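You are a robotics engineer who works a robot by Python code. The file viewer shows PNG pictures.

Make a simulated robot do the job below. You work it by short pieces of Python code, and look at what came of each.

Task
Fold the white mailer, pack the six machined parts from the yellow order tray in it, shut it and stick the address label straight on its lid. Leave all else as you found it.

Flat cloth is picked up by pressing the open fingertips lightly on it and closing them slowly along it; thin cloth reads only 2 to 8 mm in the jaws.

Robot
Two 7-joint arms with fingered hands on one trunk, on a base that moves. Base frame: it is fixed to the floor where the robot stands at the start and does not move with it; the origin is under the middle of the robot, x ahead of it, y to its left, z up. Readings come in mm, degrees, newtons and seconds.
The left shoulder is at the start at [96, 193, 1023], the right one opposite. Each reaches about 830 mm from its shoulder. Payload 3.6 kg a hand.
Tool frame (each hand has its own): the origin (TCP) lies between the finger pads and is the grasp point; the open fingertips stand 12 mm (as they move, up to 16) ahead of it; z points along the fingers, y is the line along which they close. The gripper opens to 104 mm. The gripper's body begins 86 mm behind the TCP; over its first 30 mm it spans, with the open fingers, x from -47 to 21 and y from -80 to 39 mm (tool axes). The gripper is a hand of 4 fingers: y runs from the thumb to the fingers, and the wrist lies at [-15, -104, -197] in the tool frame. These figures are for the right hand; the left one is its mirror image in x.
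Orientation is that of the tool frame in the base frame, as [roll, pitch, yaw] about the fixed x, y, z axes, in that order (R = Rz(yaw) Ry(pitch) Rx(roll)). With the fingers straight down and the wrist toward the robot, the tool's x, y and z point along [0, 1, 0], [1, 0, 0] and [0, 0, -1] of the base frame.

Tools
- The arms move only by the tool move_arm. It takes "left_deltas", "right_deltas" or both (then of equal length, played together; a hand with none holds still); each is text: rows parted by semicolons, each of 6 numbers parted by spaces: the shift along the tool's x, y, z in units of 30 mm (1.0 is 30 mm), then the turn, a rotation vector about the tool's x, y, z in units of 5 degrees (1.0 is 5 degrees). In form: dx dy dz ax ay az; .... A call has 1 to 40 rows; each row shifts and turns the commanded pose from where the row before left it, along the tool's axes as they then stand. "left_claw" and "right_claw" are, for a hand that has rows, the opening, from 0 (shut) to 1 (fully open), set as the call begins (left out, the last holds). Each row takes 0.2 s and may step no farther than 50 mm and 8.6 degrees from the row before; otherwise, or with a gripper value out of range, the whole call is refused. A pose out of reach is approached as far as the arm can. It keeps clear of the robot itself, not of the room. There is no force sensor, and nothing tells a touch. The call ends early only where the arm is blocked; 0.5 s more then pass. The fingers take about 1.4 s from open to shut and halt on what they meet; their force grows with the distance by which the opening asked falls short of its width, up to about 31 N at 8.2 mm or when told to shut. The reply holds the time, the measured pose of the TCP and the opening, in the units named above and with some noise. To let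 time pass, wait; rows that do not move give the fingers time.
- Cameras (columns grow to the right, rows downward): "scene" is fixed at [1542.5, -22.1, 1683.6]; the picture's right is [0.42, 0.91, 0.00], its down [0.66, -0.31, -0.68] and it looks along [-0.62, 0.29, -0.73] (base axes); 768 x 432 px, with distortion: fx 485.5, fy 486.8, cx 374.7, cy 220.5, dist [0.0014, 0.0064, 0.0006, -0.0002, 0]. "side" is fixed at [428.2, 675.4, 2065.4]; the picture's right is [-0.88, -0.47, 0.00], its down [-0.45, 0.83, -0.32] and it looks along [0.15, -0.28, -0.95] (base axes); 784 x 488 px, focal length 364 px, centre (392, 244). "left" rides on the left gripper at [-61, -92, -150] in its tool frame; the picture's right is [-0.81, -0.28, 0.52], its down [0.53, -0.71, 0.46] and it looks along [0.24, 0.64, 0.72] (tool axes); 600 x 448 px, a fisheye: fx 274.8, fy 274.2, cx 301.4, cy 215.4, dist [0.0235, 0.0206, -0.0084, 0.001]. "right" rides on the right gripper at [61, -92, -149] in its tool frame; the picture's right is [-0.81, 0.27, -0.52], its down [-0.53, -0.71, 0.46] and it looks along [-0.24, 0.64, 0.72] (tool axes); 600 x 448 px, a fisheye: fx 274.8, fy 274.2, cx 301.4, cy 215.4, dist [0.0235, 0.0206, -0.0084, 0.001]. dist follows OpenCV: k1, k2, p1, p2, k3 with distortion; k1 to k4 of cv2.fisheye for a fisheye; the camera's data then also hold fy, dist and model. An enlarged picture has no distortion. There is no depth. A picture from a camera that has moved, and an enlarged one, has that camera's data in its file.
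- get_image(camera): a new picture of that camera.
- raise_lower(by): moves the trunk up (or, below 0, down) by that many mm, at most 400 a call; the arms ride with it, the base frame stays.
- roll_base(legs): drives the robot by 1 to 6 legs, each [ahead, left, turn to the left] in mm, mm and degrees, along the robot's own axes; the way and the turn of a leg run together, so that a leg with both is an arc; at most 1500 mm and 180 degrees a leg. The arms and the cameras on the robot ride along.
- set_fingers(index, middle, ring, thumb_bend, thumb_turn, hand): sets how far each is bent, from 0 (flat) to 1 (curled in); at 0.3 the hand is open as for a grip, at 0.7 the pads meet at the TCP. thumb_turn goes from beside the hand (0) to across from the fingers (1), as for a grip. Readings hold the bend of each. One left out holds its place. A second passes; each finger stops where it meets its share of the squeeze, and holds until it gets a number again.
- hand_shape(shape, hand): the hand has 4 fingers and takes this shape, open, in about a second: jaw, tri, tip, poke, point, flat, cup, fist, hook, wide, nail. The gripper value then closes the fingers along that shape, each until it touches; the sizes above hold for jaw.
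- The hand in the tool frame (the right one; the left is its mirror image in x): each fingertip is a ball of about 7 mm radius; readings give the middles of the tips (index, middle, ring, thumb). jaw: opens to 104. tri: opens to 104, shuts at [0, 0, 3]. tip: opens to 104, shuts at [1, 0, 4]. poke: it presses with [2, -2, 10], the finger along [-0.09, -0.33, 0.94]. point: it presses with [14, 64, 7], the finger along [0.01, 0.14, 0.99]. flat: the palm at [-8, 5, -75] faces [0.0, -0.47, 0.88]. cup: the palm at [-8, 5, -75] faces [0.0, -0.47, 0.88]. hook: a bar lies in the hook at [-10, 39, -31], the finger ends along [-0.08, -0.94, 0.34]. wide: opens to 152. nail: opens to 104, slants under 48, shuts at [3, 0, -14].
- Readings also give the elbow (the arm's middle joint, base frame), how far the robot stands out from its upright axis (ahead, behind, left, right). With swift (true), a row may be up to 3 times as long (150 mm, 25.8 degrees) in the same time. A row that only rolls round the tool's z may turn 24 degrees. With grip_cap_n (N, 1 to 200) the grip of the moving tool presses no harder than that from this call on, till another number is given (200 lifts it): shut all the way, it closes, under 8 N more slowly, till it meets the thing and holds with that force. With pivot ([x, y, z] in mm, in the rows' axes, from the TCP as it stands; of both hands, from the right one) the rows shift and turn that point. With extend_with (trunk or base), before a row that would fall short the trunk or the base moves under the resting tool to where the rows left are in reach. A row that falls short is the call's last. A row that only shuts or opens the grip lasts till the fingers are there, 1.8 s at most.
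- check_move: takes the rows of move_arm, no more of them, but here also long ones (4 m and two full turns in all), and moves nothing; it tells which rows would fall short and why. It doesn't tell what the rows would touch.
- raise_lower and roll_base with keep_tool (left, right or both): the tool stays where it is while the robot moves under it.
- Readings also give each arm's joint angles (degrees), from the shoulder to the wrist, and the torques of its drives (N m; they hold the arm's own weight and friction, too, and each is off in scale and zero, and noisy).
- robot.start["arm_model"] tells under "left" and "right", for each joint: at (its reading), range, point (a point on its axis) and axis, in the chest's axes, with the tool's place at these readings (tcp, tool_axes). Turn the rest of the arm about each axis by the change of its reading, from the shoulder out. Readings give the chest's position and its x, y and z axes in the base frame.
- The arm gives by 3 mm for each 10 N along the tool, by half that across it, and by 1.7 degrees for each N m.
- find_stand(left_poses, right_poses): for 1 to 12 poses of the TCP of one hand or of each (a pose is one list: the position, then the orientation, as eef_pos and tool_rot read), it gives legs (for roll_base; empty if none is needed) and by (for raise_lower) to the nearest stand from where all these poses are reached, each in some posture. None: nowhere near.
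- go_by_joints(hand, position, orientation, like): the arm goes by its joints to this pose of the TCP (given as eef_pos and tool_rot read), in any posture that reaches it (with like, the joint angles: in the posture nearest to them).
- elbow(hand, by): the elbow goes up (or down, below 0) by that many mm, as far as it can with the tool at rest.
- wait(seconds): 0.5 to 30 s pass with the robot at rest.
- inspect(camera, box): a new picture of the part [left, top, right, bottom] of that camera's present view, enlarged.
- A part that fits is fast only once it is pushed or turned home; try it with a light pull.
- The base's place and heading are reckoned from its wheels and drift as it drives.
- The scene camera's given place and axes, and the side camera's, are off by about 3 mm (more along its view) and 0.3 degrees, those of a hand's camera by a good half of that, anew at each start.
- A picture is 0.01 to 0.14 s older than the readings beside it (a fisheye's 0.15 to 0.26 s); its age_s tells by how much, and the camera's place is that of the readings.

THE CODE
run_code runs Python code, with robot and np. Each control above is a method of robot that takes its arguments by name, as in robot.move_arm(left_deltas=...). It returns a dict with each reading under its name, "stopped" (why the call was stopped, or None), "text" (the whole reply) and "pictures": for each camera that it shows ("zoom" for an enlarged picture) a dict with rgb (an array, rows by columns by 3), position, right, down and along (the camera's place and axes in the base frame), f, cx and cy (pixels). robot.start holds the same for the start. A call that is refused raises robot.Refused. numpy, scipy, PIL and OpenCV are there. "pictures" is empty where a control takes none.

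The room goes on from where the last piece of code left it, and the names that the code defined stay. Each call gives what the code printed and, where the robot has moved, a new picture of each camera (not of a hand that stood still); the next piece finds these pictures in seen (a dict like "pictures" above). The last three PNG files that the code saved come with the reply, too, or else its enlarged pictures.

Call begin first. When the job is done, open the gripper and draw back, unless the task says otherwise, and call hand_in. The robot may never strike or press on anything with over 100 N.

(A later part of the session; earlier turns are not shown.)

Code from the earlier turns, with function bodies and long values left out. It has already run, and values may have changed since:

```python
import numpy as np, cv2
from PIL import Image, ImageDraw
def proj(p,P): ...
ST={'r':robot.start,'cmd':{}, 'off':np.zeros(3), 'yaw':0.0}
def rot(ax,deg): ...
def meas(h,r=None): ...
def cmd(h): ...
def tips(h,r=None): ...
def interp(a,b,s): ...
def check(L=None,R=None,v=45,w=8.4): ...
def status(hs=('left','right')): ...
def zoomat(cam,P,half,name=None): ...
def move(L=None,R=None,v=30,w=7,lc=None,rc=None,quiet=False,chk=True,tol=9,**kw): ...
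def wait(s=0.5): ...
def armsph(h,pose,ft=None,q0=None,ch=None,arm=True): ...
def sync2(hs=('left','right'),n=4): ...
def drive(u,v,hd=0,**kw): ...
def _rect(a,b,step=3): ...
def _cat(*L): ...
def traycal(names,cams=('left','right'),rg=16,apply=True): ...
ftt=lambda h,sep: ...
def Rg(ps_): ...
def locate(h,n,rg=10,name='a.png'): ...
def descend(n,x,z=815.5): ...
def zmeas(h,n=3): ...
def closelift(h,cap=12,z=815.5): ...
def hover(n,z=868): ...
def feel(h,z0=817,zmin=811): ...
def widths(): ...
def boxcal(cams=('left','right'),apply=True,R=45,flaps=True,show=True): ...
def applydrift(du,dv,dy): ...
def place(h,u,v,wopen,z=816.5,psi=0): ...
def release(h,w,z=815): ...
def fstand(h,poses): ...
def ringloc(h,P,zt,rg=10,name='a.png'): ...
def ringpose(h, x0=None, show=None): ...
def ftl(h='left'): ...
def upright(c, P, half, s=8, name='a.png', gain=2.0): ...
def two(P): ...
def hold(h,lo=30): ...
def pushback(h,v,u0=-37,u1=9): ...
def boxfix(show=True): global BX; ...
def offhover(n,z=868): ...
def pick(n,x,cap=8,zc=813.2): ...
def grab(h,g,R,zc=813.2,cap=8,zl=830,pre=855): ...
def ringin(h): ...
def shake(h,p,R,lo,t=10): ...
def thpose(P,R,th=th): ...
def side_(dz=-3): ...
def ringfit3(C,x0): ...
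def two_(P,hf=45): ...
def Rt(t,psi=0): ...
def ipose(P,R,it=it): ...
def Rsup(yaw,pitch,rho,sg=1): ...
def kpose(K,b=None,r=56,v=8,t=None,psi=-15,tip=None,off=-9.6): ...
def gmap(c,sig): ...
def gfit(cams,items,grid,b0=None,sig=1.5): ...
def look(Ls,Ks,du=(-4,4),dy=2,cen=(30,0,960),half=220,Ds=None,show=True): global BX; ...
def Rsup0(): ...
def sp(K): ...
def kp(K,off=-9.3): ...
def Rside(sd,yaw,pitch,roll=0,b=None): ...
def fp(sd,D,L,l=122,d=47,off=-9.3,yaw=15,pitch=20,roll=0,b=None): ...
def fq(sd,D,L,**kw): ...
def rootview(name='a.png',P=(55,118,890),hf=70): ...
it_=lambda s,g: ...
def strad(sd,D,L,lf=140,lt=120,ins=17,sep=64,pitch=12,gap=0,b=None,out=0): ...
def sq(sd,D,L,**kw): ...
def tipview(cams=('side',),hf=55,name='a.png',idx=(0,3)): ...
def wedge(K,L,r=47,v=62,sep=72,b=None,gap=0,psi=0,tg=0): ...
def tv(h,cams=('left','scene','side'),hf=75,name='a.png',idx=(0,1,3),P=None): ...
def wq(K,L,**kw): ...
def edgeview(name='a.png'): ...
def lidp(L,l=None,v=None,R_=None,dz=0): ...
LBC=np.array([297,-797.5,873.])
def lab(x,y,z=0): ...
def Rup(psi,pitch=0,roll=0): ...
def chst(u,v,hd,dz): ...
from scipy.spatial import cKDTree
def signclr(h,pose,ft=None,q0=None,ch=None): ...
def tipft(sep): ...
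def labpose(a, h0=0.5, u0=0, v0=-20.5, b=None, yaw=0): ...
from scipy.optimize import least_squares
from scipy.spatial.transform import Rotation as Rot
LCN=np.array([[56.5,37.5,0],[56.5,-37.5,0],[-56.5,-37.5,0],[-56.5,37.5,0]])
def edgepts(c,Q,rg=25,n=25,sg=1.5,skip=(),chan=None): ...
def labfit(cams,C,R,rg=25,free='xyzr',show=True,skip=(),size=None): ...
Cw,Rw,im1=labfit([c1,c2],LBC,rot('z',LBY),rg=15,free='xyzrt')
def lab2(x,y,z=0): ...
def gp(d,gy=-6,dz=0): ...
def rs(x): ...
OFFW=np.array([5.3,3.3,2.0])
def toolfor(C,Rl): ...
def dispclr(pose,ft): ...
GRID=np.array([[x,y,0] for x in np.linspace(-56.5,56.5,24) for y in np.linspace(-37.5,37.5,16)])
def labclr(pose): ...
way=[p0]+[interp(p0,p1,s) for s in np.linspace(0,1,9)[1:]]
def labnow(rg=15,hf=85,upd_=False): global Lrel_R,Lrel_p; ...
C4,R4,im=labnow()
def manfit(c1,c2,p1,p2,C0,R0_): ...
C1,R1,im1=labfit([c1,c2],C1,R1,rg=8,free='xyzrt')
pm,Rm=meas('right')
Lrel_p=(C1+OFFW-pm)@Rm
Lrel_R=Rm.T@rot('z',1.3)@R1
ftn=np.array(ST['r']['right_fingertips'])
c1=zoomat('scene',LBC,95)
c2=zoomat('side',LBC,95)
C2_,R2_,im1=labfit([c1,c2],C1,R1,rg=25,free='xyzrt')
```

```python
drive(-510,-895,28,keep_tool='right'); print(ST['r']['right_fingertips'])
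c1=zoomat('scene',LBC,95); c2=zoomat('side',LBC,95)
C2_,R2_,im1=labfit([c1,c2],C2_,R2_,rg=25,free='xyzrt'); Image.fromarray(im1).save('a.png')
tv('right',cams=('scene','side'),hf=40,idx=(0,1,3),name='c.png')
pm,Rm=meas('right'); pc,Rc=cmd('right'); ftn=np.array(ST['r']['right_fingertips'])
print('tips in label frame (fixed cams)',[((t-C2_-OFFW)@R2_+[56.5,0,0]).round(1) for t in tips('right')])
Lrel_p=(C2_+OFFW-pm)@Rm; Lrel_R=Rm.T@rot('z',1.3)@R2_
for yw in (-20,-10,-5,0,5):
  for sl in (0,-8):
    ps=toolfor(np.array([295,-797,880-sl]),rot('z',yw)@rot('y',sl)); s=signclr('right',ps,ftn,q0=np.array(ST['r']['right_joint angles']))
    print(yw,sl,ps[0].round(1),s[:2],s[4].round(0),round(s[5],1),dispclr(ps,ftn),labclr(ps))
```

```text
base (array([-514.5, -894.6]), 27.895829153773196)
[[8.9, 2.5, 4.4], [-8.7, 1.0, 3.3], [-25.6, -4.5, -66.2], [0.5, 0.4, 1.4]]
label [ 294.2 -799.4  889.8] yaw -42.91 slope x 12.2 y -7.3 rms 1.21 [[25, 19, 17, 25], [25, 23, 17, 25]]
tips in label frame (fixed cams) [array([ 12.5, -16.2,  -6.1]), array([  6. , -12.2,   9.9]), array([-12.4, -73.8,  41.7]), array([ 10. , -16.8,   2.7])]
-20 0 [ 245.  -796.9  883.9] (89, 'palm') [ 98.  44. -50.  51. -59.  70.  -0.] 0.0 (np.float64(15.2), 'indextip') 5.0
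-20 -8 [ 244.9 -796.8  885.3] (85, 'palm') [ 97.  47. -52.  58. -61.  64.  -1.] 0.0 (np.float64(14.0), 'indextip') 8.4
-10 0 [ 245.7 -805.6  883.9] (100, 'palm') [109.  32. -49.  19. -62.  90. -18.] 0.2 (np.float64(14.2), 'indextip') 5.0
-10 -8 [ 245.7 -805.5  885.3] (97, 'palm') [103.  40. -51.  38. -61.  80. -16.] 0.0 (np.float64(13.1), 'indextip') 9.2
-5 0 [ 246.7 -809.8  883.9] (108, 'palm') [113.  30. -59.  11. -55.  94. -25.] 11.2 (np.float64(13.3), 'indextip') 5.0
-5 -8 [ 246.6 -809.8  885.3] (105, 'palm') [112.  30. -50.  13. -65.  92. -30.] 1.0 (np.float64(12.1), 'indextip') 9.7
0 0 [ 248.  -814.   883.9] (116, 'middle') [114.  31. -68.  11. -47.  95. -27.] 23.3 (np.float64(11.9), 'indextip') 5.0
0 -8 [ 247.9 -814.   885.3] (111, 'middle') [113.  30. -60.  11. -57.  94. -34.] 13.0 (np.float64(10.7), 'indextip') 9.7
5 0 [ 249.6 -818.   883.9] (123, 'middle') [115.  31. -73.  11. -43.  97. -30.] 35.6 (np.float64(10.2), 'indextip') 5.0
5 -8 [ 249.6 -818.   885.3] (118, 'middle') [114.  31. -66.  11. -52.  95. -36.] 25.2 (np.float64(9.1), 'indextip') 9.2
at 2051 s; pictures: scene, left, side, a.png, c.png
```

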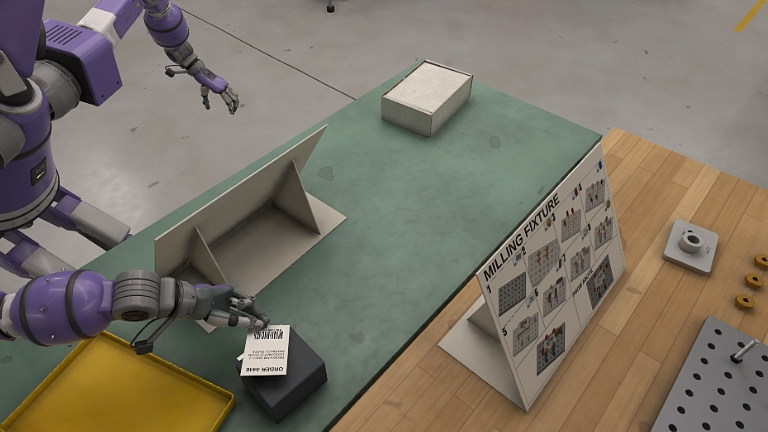

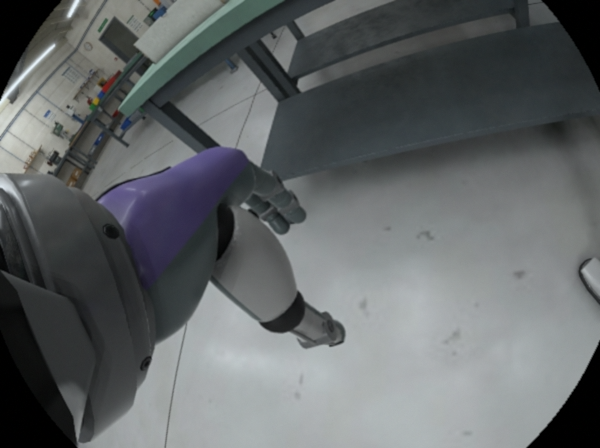

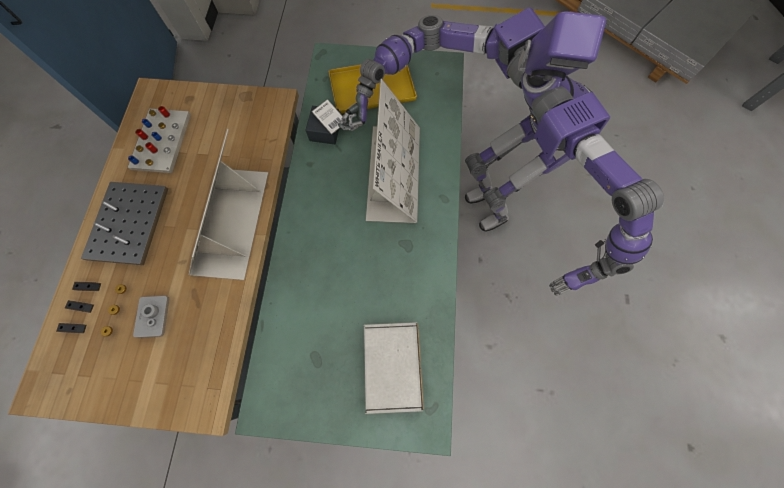

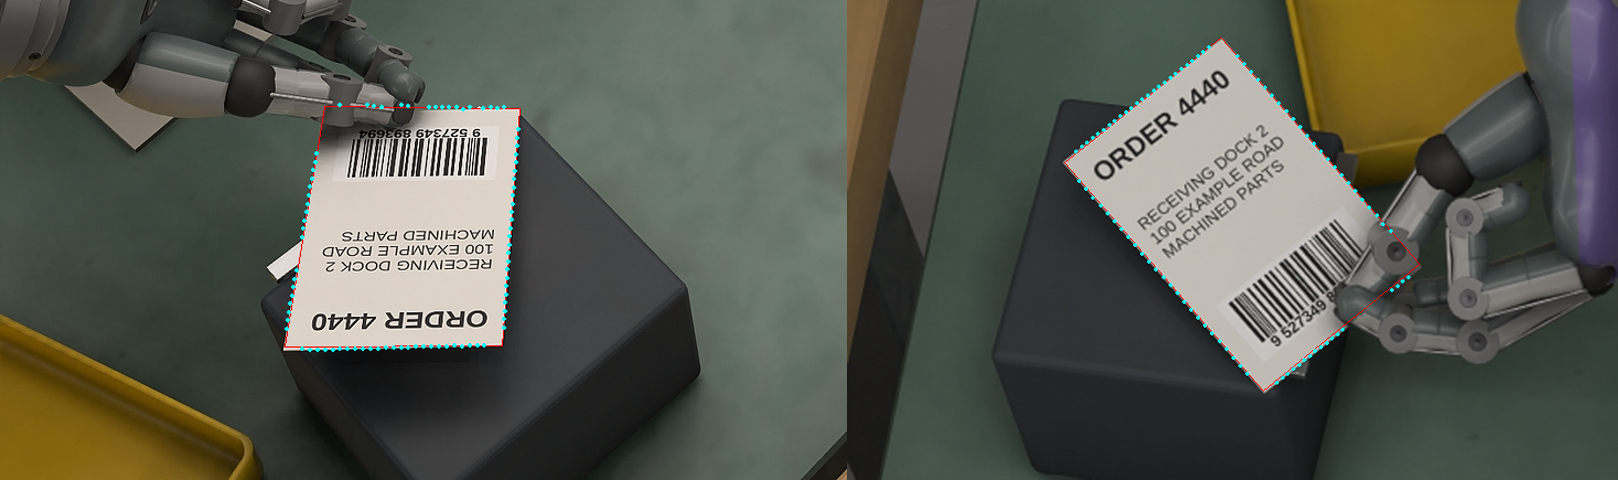

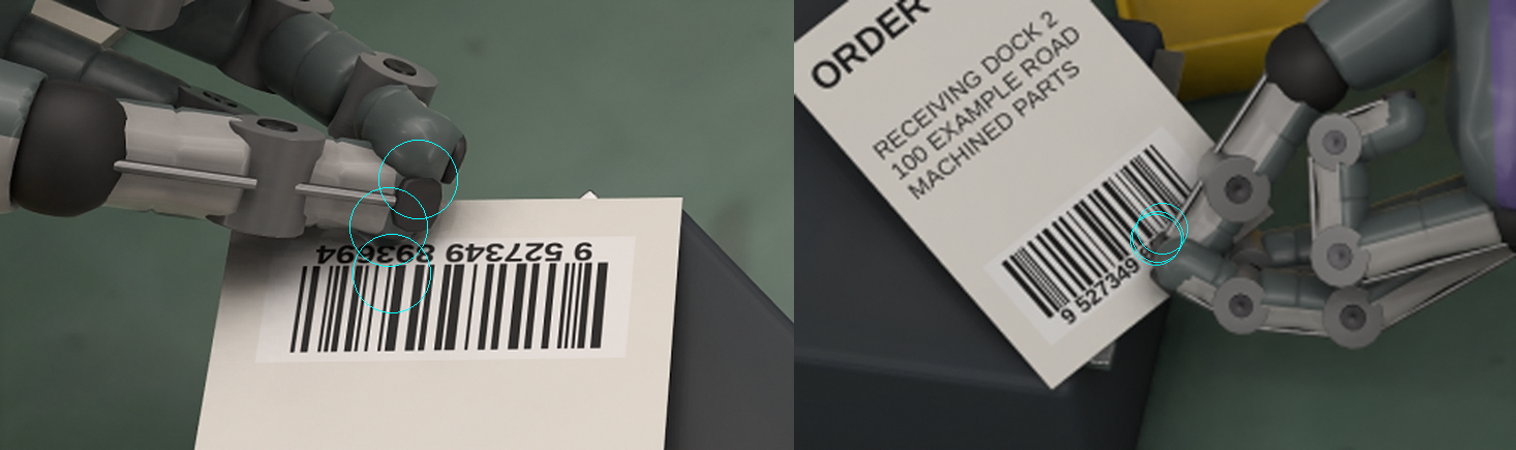

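```python
OFFW=np.array([7.4,-7.1,2.0]); DC=np.array([326.5,-800])+OFFW[:2]
Lrel_p=(C2_+OFFW-pm)@Rm; Lrel_R=Rm.T@rot('z',1.3)@R2_
p1=toolfor(np.array([289.5,-799,884])+OFFW,rot('z',-10)@rot('y',-7))
way=[interp((pc,Rc),p1,s) for s in np.linspace(0,1,7)[1:]]
q=np.array(ST['r']['right_joint angles'])
for ps in way:
    s=signclr('right',ps,ftn,q0=q); q=s[4]; print(ps[0].round(0),s[:2],q.round(0),round(s[5],1),dispclr(ps,ftn),labclr(ps),(ps[0]+ps[1]@Lrel_p-OFFW).round(0))
print(check(R=way))
move(R=way,v=8,w=4); print(ST['r']['right_fingertips'])
pm,Rm=meas('right')
c1=zoomat('scene',LBC,95); c2=zoomat('side',LBC,95)
C2_,R2_,im1=labfit([c1,c2],pm+Rm@Lrel_p-OFFW,rot('z',-1.3)@Rm@Lrel_R,rg=25,free='xyzrt'); Image.fromarray(im1).save('a.png')
print((C2_+LCN@R2_.T).round(1))
```

```text
[ 251. -782.  887.] (77, 'palm') [104.  51. -67.  75. -80.  45.  34.] 0.0 (np.float64(11.6), 'indextip') 1.5 [ 295. -800.  889.]
[ 249. -787.  887.] (83, 'palm') [102.  51. -63.  71. -72.  49.  22.] 0.0 (np.float64(13.4), 'indextip') 3.0 [ 295. -800.  887.]
[ 247. -792.  887.] (87, 'palm') [101.  50. -59.  66. -66.  55.  11.] 0.0 (np.float64(15.2), 'indextip') 4.1 [ 294. -800.  886.]
[ 245. -797.  886.] (88, 'palm') [100.  48. -57.  59. -62.  62.   2.] 0.0 (np.float64(17.1), 'indextip') 5.1 [ 293. -800.  885.]
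[ 242. -802.  886.] (91, 'palm') [101.  45. -55.  51. -58.  70.  -7.] 0.0 (np.float64(19.1), 'indextip') 6.4 [ 292. -799.  885.]
[ 240. -807.  886.] (95, 'palm') [104.  42. -55.  41. -57.  79. -15.] 0.0 (np.float64(21.2), 'indextip') 7.9 [ 289. -799.  884.]
every row is in reach
right fingertips at the last pose, as now bent (base frame): [[988.0, -44.0, 876.0], [979.0, -42.0, 891.0], [972.0, -107.0, 920.0], [985.0, -46.0, 885.0]]
right t=2053 p [ 241.8 -808.4  884.8] err [ 1.7 -1.2 -0.9] 0.2deg w 0.2 q [104, 41, -56, 39, -56, 79, -16] elb [  -50. -1083.   999.]
[[8.1, 1.5, 2.7], [-8.7, 1.0, 3.3], [-25.6, -4.5, -66.2], [0.2, 1.4, 0.8]]
label [ 287.3 -798.6  892.2] yaw -10.46 slope x 18.6 y -7.8 rms 1.21 [[23, 20, 23], [25, 22, 17, 25]]
[[ 348.4 -772.2  905.1]
 [ 331.5 -844.5  915.3]
 [ 226.2 -825.1  879.2]
 [ 243.1 -752.7  869.1]]
at 2053 s; pictures: scene, right, side, a.png
```

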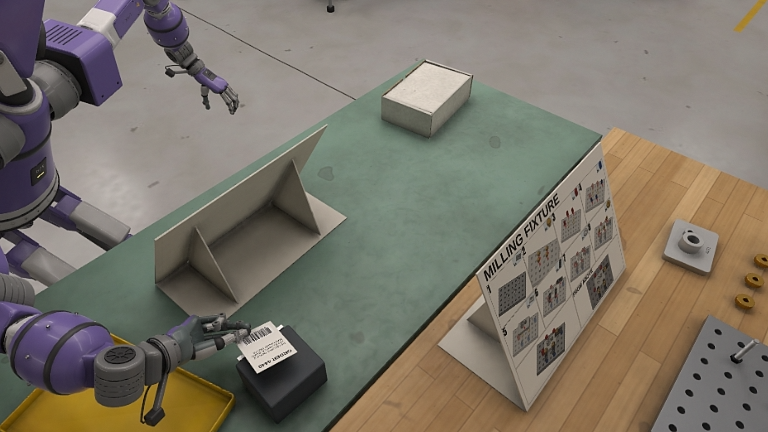

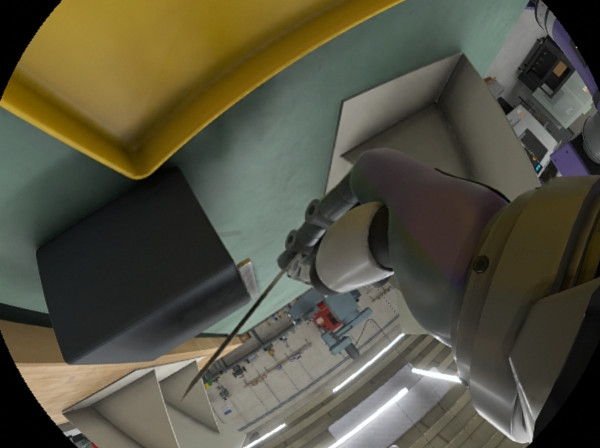

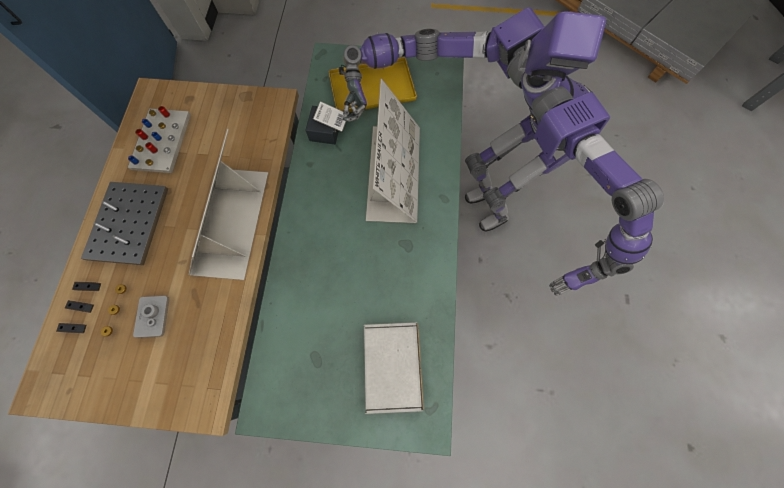

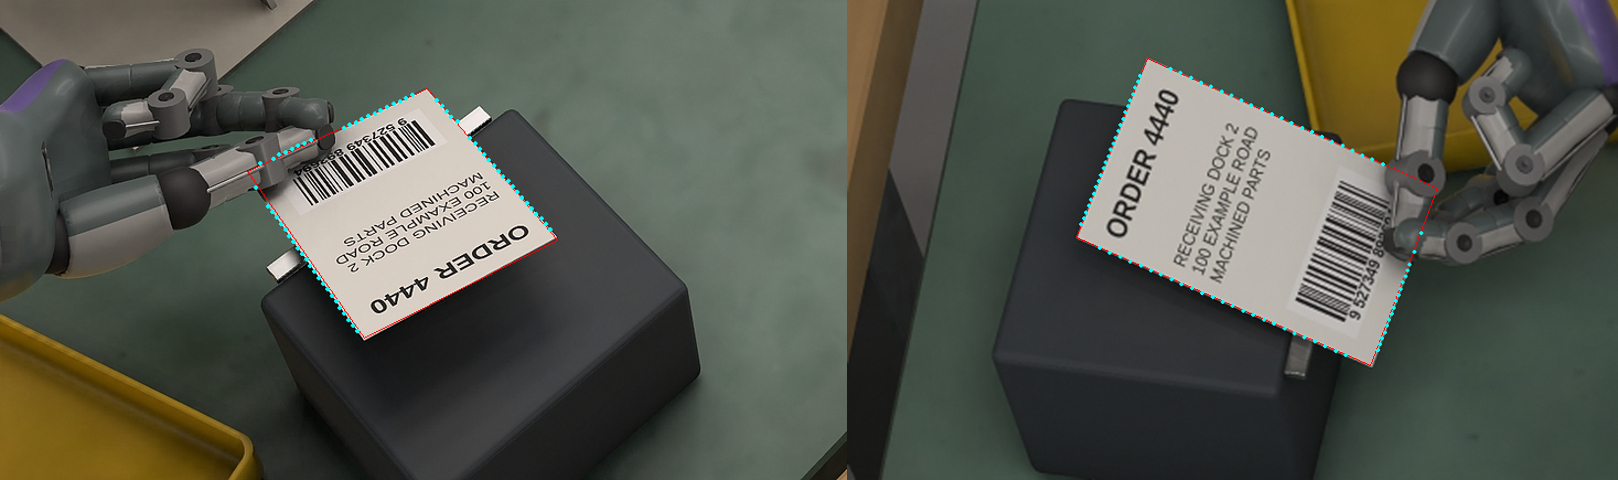

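```python
pc,Rc=cmd('right'); g=(pc+[4,0,0],Rc)
move(R=[g],v=3)
for c_ in (0.04,0.09,0.15,0.25):
    move(R=[g]*3,rc=c_,quiet=True); wait(0.5); print(c_,ST['r']['right_fingertips'])
c1=zoomat('scene',LBC,95); c2=zoomat('side',LBC,95)
C2_,R2_,im1=labfit([c1,c2],np.array([293,-798,873.]),rot('z',-10),rg=30,free='xyr'); Image.fromarray(im1).save('a.png')
print((C2_+LCN@R2_.T).round(1))
```

```text
right t=2054 p [ 246.8 -808.1  884.9] err [ 2.7 -0.9 -0.8] 0.2deg w 0.2 q [105, 40, -56, 36, -56, 80, -17] elb [  -47. -1074.  1004.]
0.04 [[9.1, 9.6, 4.2], [-9.3, 8.2, 3.9], [-25.2, -8.0, -56.3], [0.4, -9.7, 2.2]]
0.09 [[8.8, 11.4, 4.7], [-8.3, 11.8, 3.9], [-25.2, -8.0, -56.3], [-0.6, -12.2, 2.8]]
0.15 [[8.8, 16.1, 3.5], [-9.0, 15.3, 3.2], [-25.2, -8.0, -56.3], [-0.3, -14.4, 3.1]]
0.25 [[8.5, 20.0, 4.0], [-8.8, 20.2, 4.0], [-25.2, -8.0, -56.3], [0.3, -20.9, 3.2]]
label [ 293.3 -796.4  873. ] yaw -8.64 slope x 0.0 y 0.0 rms 1.04 [[25, 24, 17, 24], [25, 22, 25, 25]]
[[ 354.8 -767.8  873. ]
 [ 343.6 -841.9  873. ]
 [ 231.9 -824.9  873. ]
 [ 243.1 -750.8  873. ]]
at 2061 s; pictures: scene, right, side, a.png
```

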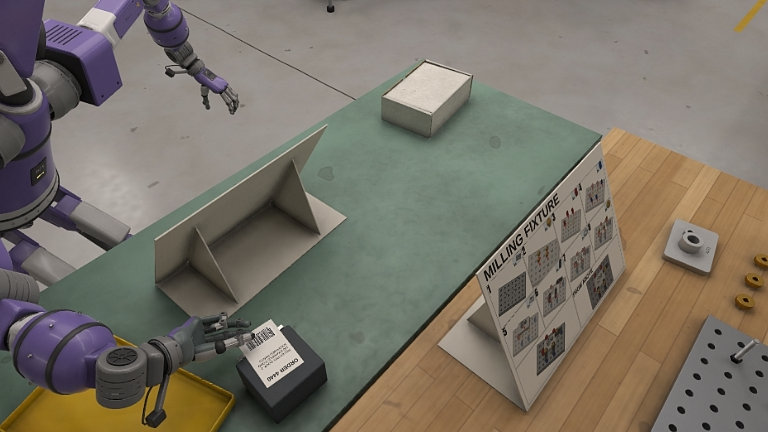

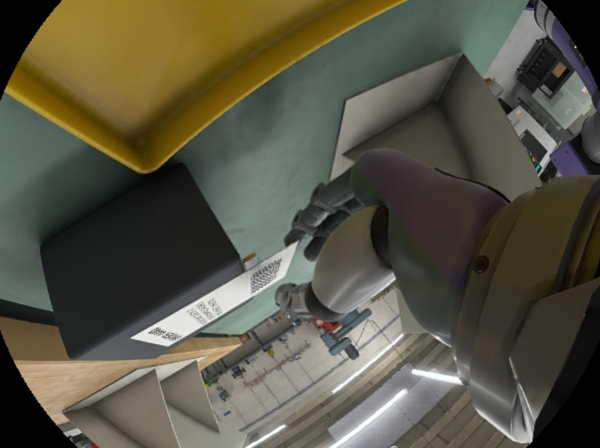

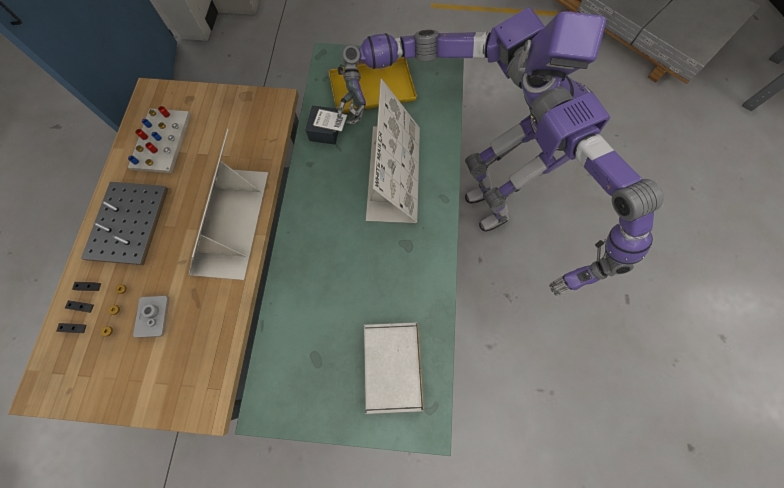

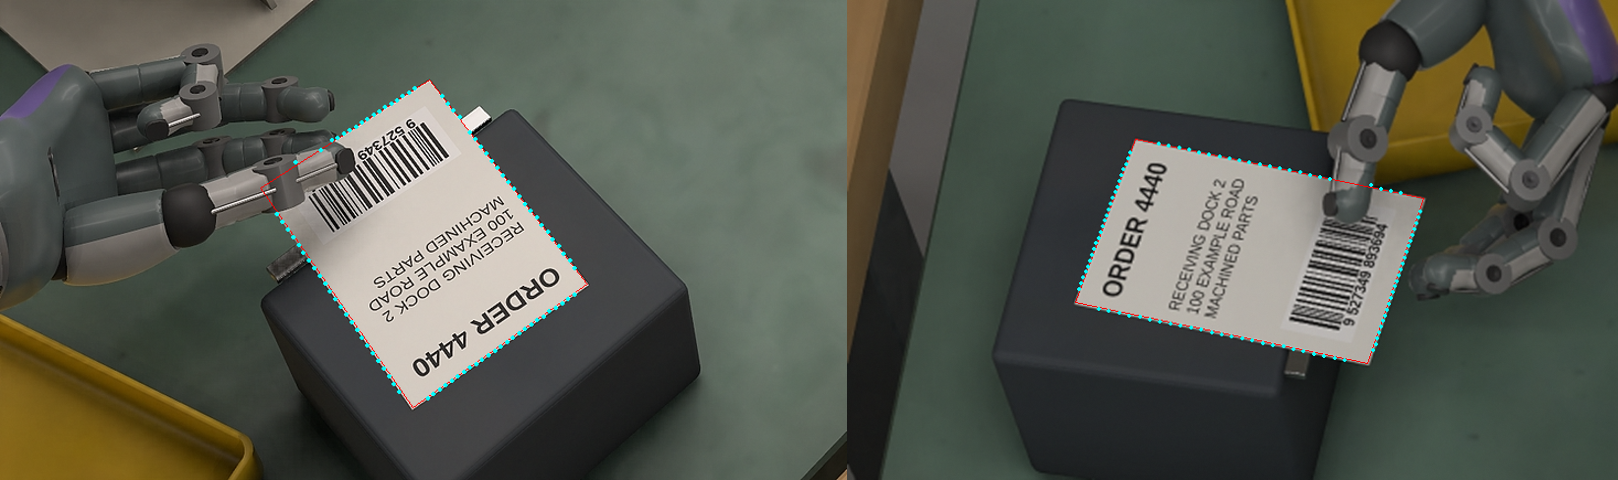

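```python
LBC2=C2_+OFFW; LBY2=-8.64+1.3; PSI=40; RG=Rup(PSI)
LP=LBC2+GRID@rot('z',LBY2).T; LPT=cKDTree(LP)
def lblclr(pose,ft):
    n,P,r,q,e=armsph('right',pose,ft=ft); d=LPT.query(P)[0]-r; j=d.argmin(); return round(d[j],1),n[j]
pc,Rc=cmd('right'); ftn=np.array(ST['r']['right_fingertips'])
w0=(pc+[-22,-8,6],Rc); w1=gp(-25,-22,0)
way=[w0]+[interp(w0,w1,s) for s in np.linspace(0,1,7)[1:]]
q=np.array(ST['r']['right_joint angles'])
for ps in [(pc,Rc)]+way:
    s=signclr('right',ps,ftn,q0=q); q=s[4]; print(ps[0].round(0),s[:4],q.round(0),round(s[5],1),dispclr(ps,ftn),lblclr(ps,ftn))
```

```text
[ 244. -807.  886.] (95, 'middle', 858, 'index') [105.  41. -56.  38. -56.  80. -17.] 0.0 (np.float64(17.6), 'thumbtip') (np.float64(5.8), 'indextip')
[ 222. -815.  892.] (88, 'index', 864, 'index') [101.  48. -55.  53. -55.  75. -11.] 0.0 (np.float64(35.6), 'thumbtip') (np.float64(20.9), 'thumbtip')
[ 221. -815.  889.] (80, 'middle', 859, 'index') [ 98.  53. -56.  65. -61.  65.  -7.] 0.0 (np.float64(38.0), 'thumbtip') (np.float64(21.1), 'thumbtip')
[ 220. -816.  886.] (71, 'middle', 853, 'index') [ 97.  57. -58.  76. -69.  56.  -2.] 0.0 (np.float64(40.5), 'thumbtip') (np.float64(21.5), 'thumbtip')
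[ 218. -816.  883.] (62, 'middle', 847, 'index') [ 97.  59. -61.  84. -81.  48.   5.] 0.0 (np.float64(43.2), 'thumbtip') (np.float64(20.9), 'indextip')
[ 217. -816.  881.] (55, 'middle', 841, 'middle') [ 97.  61. -64.  92. -97.  43.  15.] 0.0 (np.float64(46.0), 'thumbtip') (np.float64(20.6), 'indextip')
[ 216. -817.  878.] (45, 'palm', 834, 'middle') [  94.   61.  -64.   98. -116.   42.   27.] 0.0 (np.float64(45.2), 'indextip') (np.float64(20.4), 'indextip')
[ 214. -817.  875.] (34, 'palm', 827, 'middle') [  91.   60.  -63.  102. -135.   44.   38.] 0.0 (np.float64(44.1), 'indextip') (np.float64(20.2), 'indextip')
at 2061 s; pictures: none, as the robot has not moved
```

```python
move(R=way,v=10,w=5)
c3=zoomat('right',LBC2,80)
Ch,Rh,im2=labfit([c3],LBC2,rot('z',LBY2),rg=25,free='xyzr')
Image.fromarray(im2).save('b.png')
tv('right',cams=('scene','side'),hf=50,idx=(0,1,3))
c1=zoomat('scene',LBC,95); c2=zoomat('side',LBC,95)
C2_,R2_,im1=labfit([c1,c2],C2_,R2_,rg=10,free='xyzrt')
print(Ch-C2_)
```

```text
right t=2064 p [ 216.5 -816.   873.5] err [ 2.1  1.2 -1.5] 0.2deg w 25.1 q [96, 61, -69, 101, -136, 42, 40] elb [  -90. -1183.   998.]
label [ 297.2 -804.8  879.1] yaw -7.23 slope x 0.0 y 0.0 rms 1.06 [[25, 23, 19, 25]]
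label [ 293.3 -796.3  872.9] yaw -8.56 slope x 0.0 y -0.8 rms 0.95 [[25, 23, 25, 24], [25, 25, 25, 25]]
[ 3.9 -8.5  6.1]
at 2064 s; pictures: scene, right, side, b.png, a.png
```

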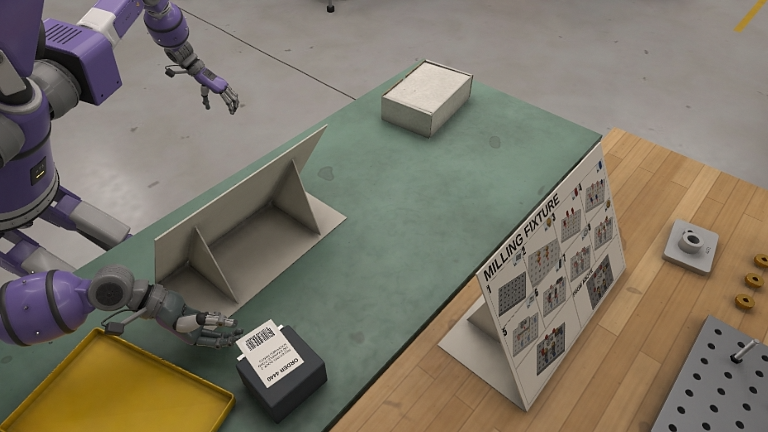

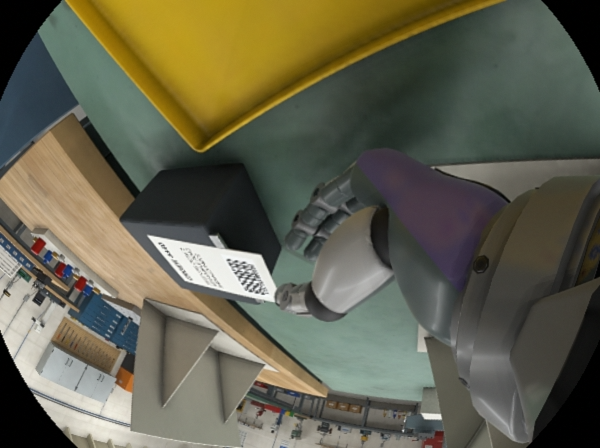

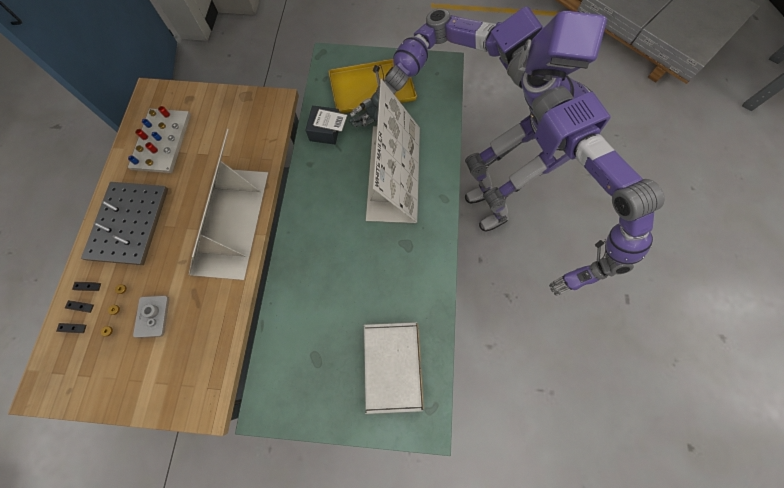

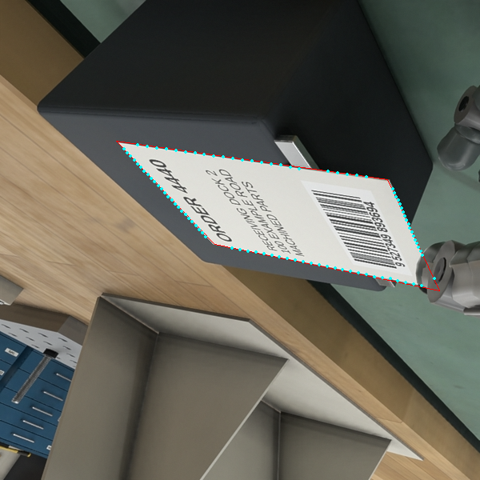

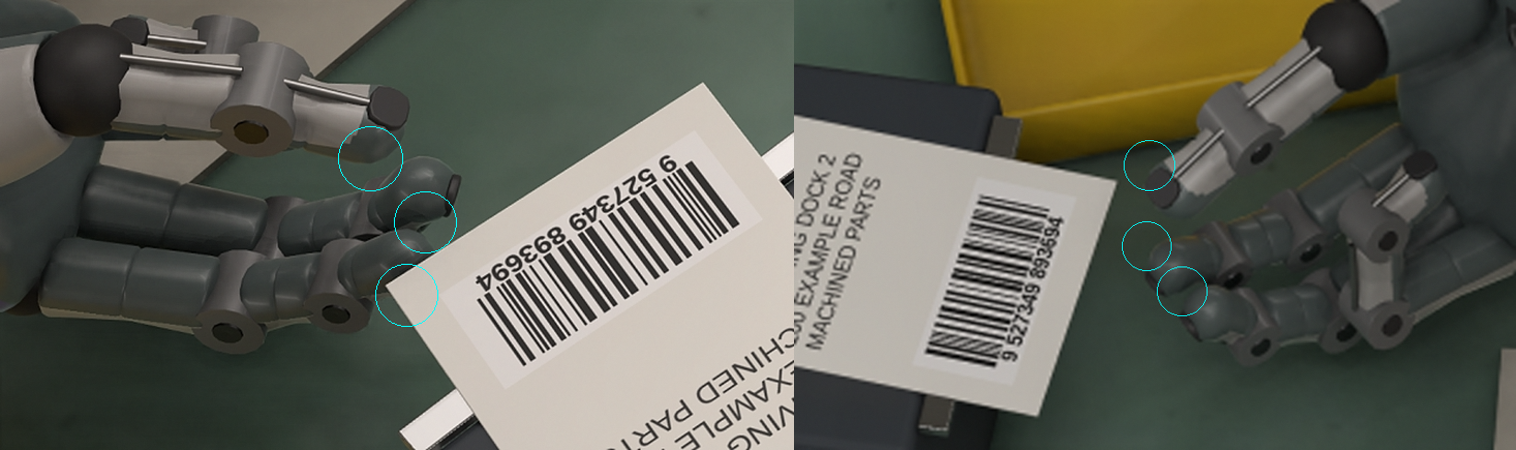

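```python
wait(0.5); sync2
E=[]
for k in range(3):
    c3=zoomat('right',LBC2,80); Ch,Rh,im2=labfit([c3],Ch,Rh,rg=7,free='xyzr'); E.append(Ch)
_,_,_=labfit([c3],Ch,Rh,rg=7,free='xyzrt')
print(np.mean(E,0),np.mean(E,0)-C2_)
ca=zoomat('scene',tips('right')[3],50); cb=zoomat('side',tips('right')[3],50); P0=tips('right')[3]
J=np.vstack([np.array([(proj(c,(P0+e)[None])-proj(c,P0[None]))[0]*450/c['rgb'].shape[0] for e in np.eye(3)]).T for c in (ca,cb)])
d=np.linalg.lstsq(J,[13,-29,5,21],rcond=None)[0]; print('offset by fixed cams',np.array([5.3,3.3,2])-d)
```

```text
label [ 300.3 -802.1  876.5] yaw -8.06 slope x 0.0 y 0.0 rms 0.43 [[25, 24, 19, 24]]
label [ 300.2 -802.1  876.5] yaw -7.96 slope x 0.0 y 0.0 rms 0.47 [[25, 24, 21, 24]]
label [ 300.3 -802.1  876.5] yaw -7.96 slope x 0.0 y 0.0 rms 0.48 [[25, 24, 21, 24]]
label [ 300.2 -802.2  876.6] yaw -7.85 slope x -0.1 y 0.2 rms 0.30 [[25, 24, 19, 24]]
[ 300.3 -802.1  876.5] [ 7.  -5.8  3.5]
offset by fixed cams [ 8.1 -2.9  1.4]
at 2065 s; pictures: scene, side, 3528_zoom.png, 3530_zoom.png, 3532_zoom.png
```

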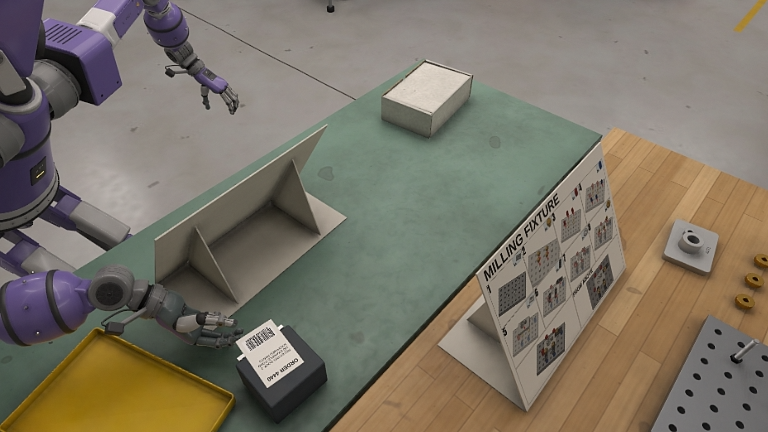

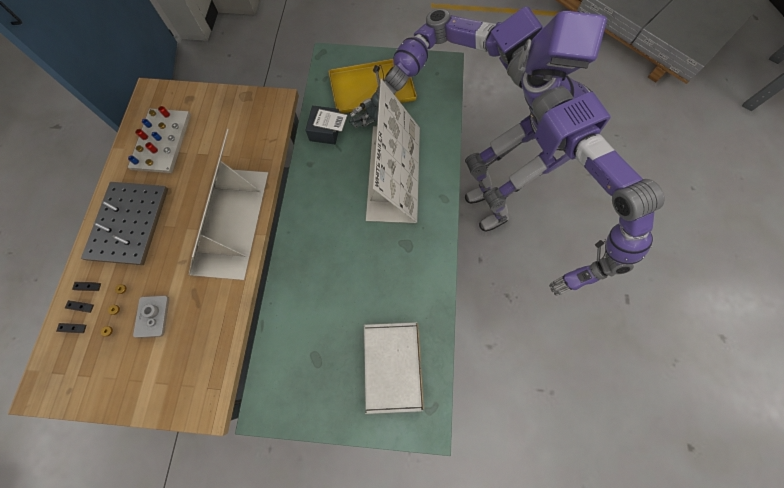

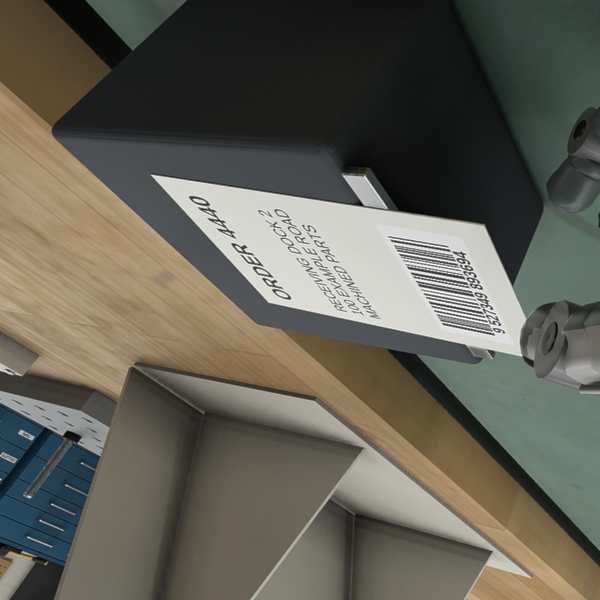

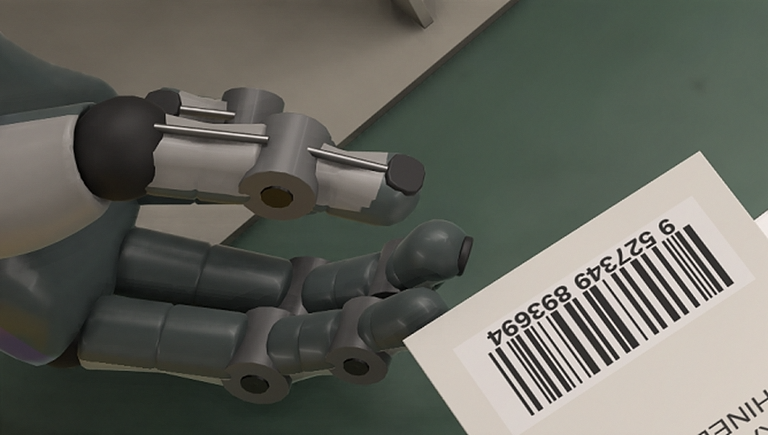

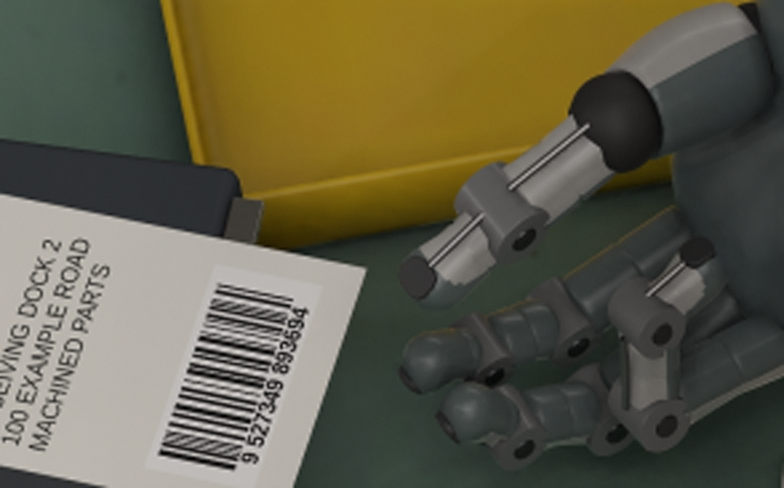

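```python
LBC2=np.array([300.4,-802.0,876.3]); LBY2=-7.9; OFFW=np.array([7.2,-5.5,3.]); DC=np.array([326.5,-800])+OFFW[:2]
def lt(): return [(rot('z',-LBY2)@(t-lab2(-56.5,0))).round(1) for t in tips('right')[[0,1,3]]]
move(R=[gp(-10,-15,1),gp(5,-14,1)],v=6); move(R=[gp(11,-14,1)],v=3); wait(.5); print(lt())
c3=zoomat('right',LBC2,80); Ch,Rh,im2=labfit([c3],LBC2,rot('z',LBY2),rg=7,free='xyzr')
Image.fromarray(np.hstack([im2,np.array(Image.fromarray(zoomat('right',lab2(-45,-14),40)['rgb']).resize((480,480)))])).save('b.png')
```

```text
right t=2066 p [ 246.7 -810.1  876.4] err [ 2.   0.9 -0.9] 0.1deg w 25.1 q [98, 57, -69, 93, -130, 41, 34] elb [  -78. -1165.   995.]
right t=2067 p [ 250.7 -811.3  877.4] err [-0.   0.5  0.1] 0.1deg w 25.1 q [98, 57, -69, 92, -129, 40, 32] elb [  -79. -1162.   997.]
[array([ 17.6, -18.7, -18.8]), array([  4.8,  -7.1, -19. ]), array([ 11. , -13.8,  22.1])]
label [ 300.  -801.4  874.8] yaw -7.80 slope x 0.0 y 0.0 rms 0.64 [[25, 24, 14, 17]]
at 2068 s; pictures: scene, right, side, b.png
```

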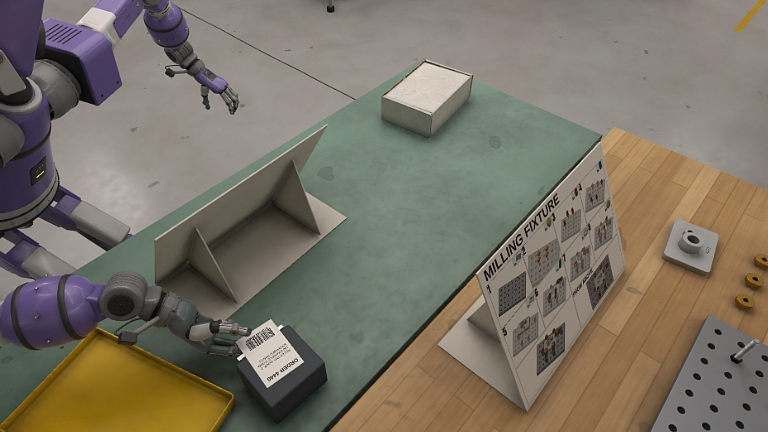

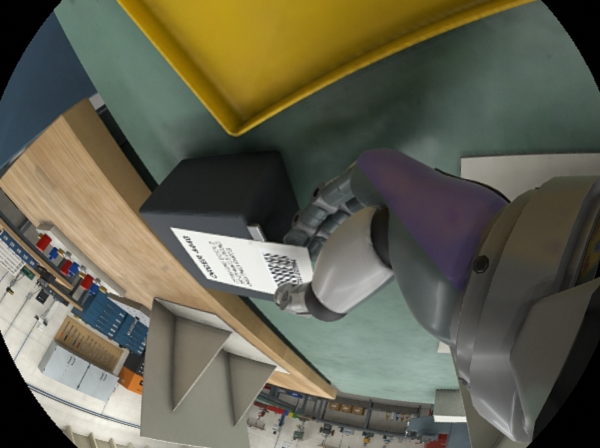

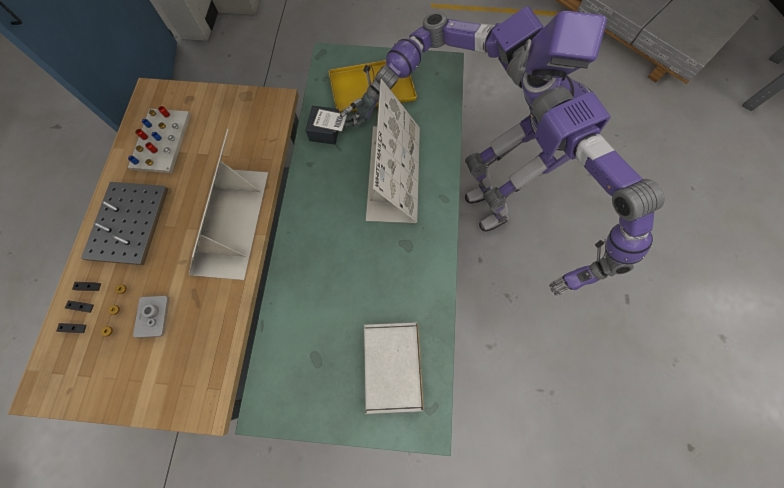

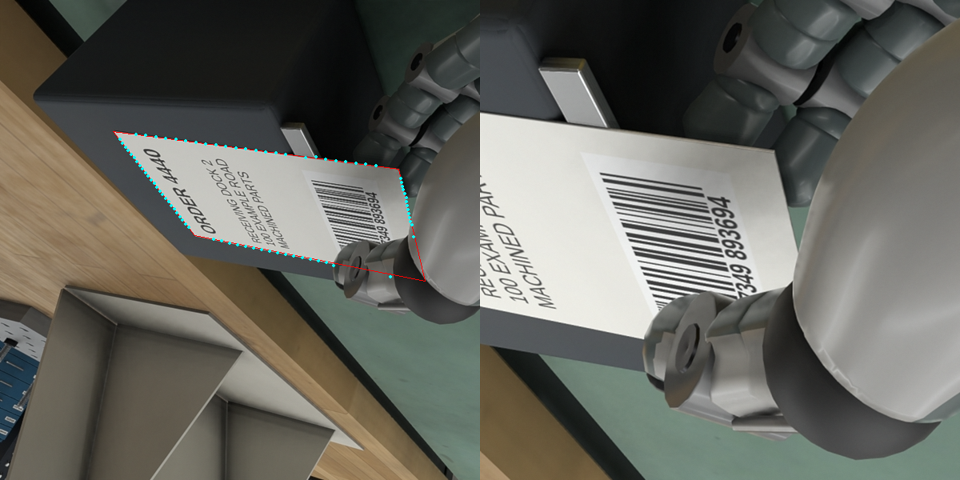

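```python
g=gp(14.6,-14,0.5)
move(R=[g],v=2); wait(.5); print(lt())
move(R=[g]*4,rc=0.1,grip_cap_n=5,quiet=True); wait(0.5); print(ST['r']['right_grip_width'],ST['r']['right_fingertips'])
move(R=[g]*4,rc=0.0,grip_cap_n=5,quiet=True); wait(1.5); print(ST['r']['right_grip_width'],ST['r']['right_fingertips'])
c1=zoomat('scene',LBC,95); c2=zoomat('side',LBC,95)
C3_,R3_,im1=labfit([c1,c2],C2_,R2_,rg=15,free='xyzrt')
move(R=[gp(14.6,-14,2),gp(14.6,-14,4)],v=1.5); wait(.5); print(ST['r']['right_fingertips'])
c1=zoomat('scene',LBC,95); c2=zoomat('side',LBC,95)
C3_,R3_,im1=labfit([c1,c2],C3_+[0,0,3],R3_,rg=20,free='xyzrt'); Image.fromarray(im1).save('a.png')
Image.fromarray(zoomat('right',LBC2,80)['rgb']).save('b.png')
```

```text
right t=2068 p [ 254.1 -811.9  876.1] err [-0.2  0.4 -0.7] 0.1deg w 25.1 q [98, 56, -70, 91, -129, 40, 31] elb [  -77. -1158.   999.]
[array([ 21. , -19. , -20.3]), array([  8.2,  -7.3, -20.5]), array([ 14.3, -14. ,  20.6])]
10.8 [[8.8, 12.6, 4.3], [-9.5, 12.6, 3.7], [-26.3, -7.0, -55.8], [-0.7, -13.3, 2.3]]
0.0 [[8.3, 5.6, 3.7], [-8.8, 6.1, 3.1], [-24.9, -4.9, -63.5], [-0.4, -6.4, 3.5]]
label [ 293.5 -796.2  875.4] yaw -8.16 slope x 0.8 y 2.1 rms 0.98 [[25, 24, 21, 23], [25, 23, 24, 25]]
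right t=2075 p [ 254.3 -813.8  879.3] err [ 0.  -1.4 -1. ] 0.0deg w 0.0 q [98, 57, -69, 91, -128, 40, 31] elb [  -78. -1161.   997.]
[[7.9, 6.4, 4.2], [-8.8, 6.1, 3.1], [-24.9, -4.9, -63.5], [0.1, -5.6, 3.0]]
label [ 292.9 -795.4  877. ] yaw -7.27 slope x -0.3 y 3.8 rms 0.97 [[25, 25, 20, 23], [25, 23, 24, 25]]
at 2076 s; pictures: scene, right, side, a.png, b.png
```

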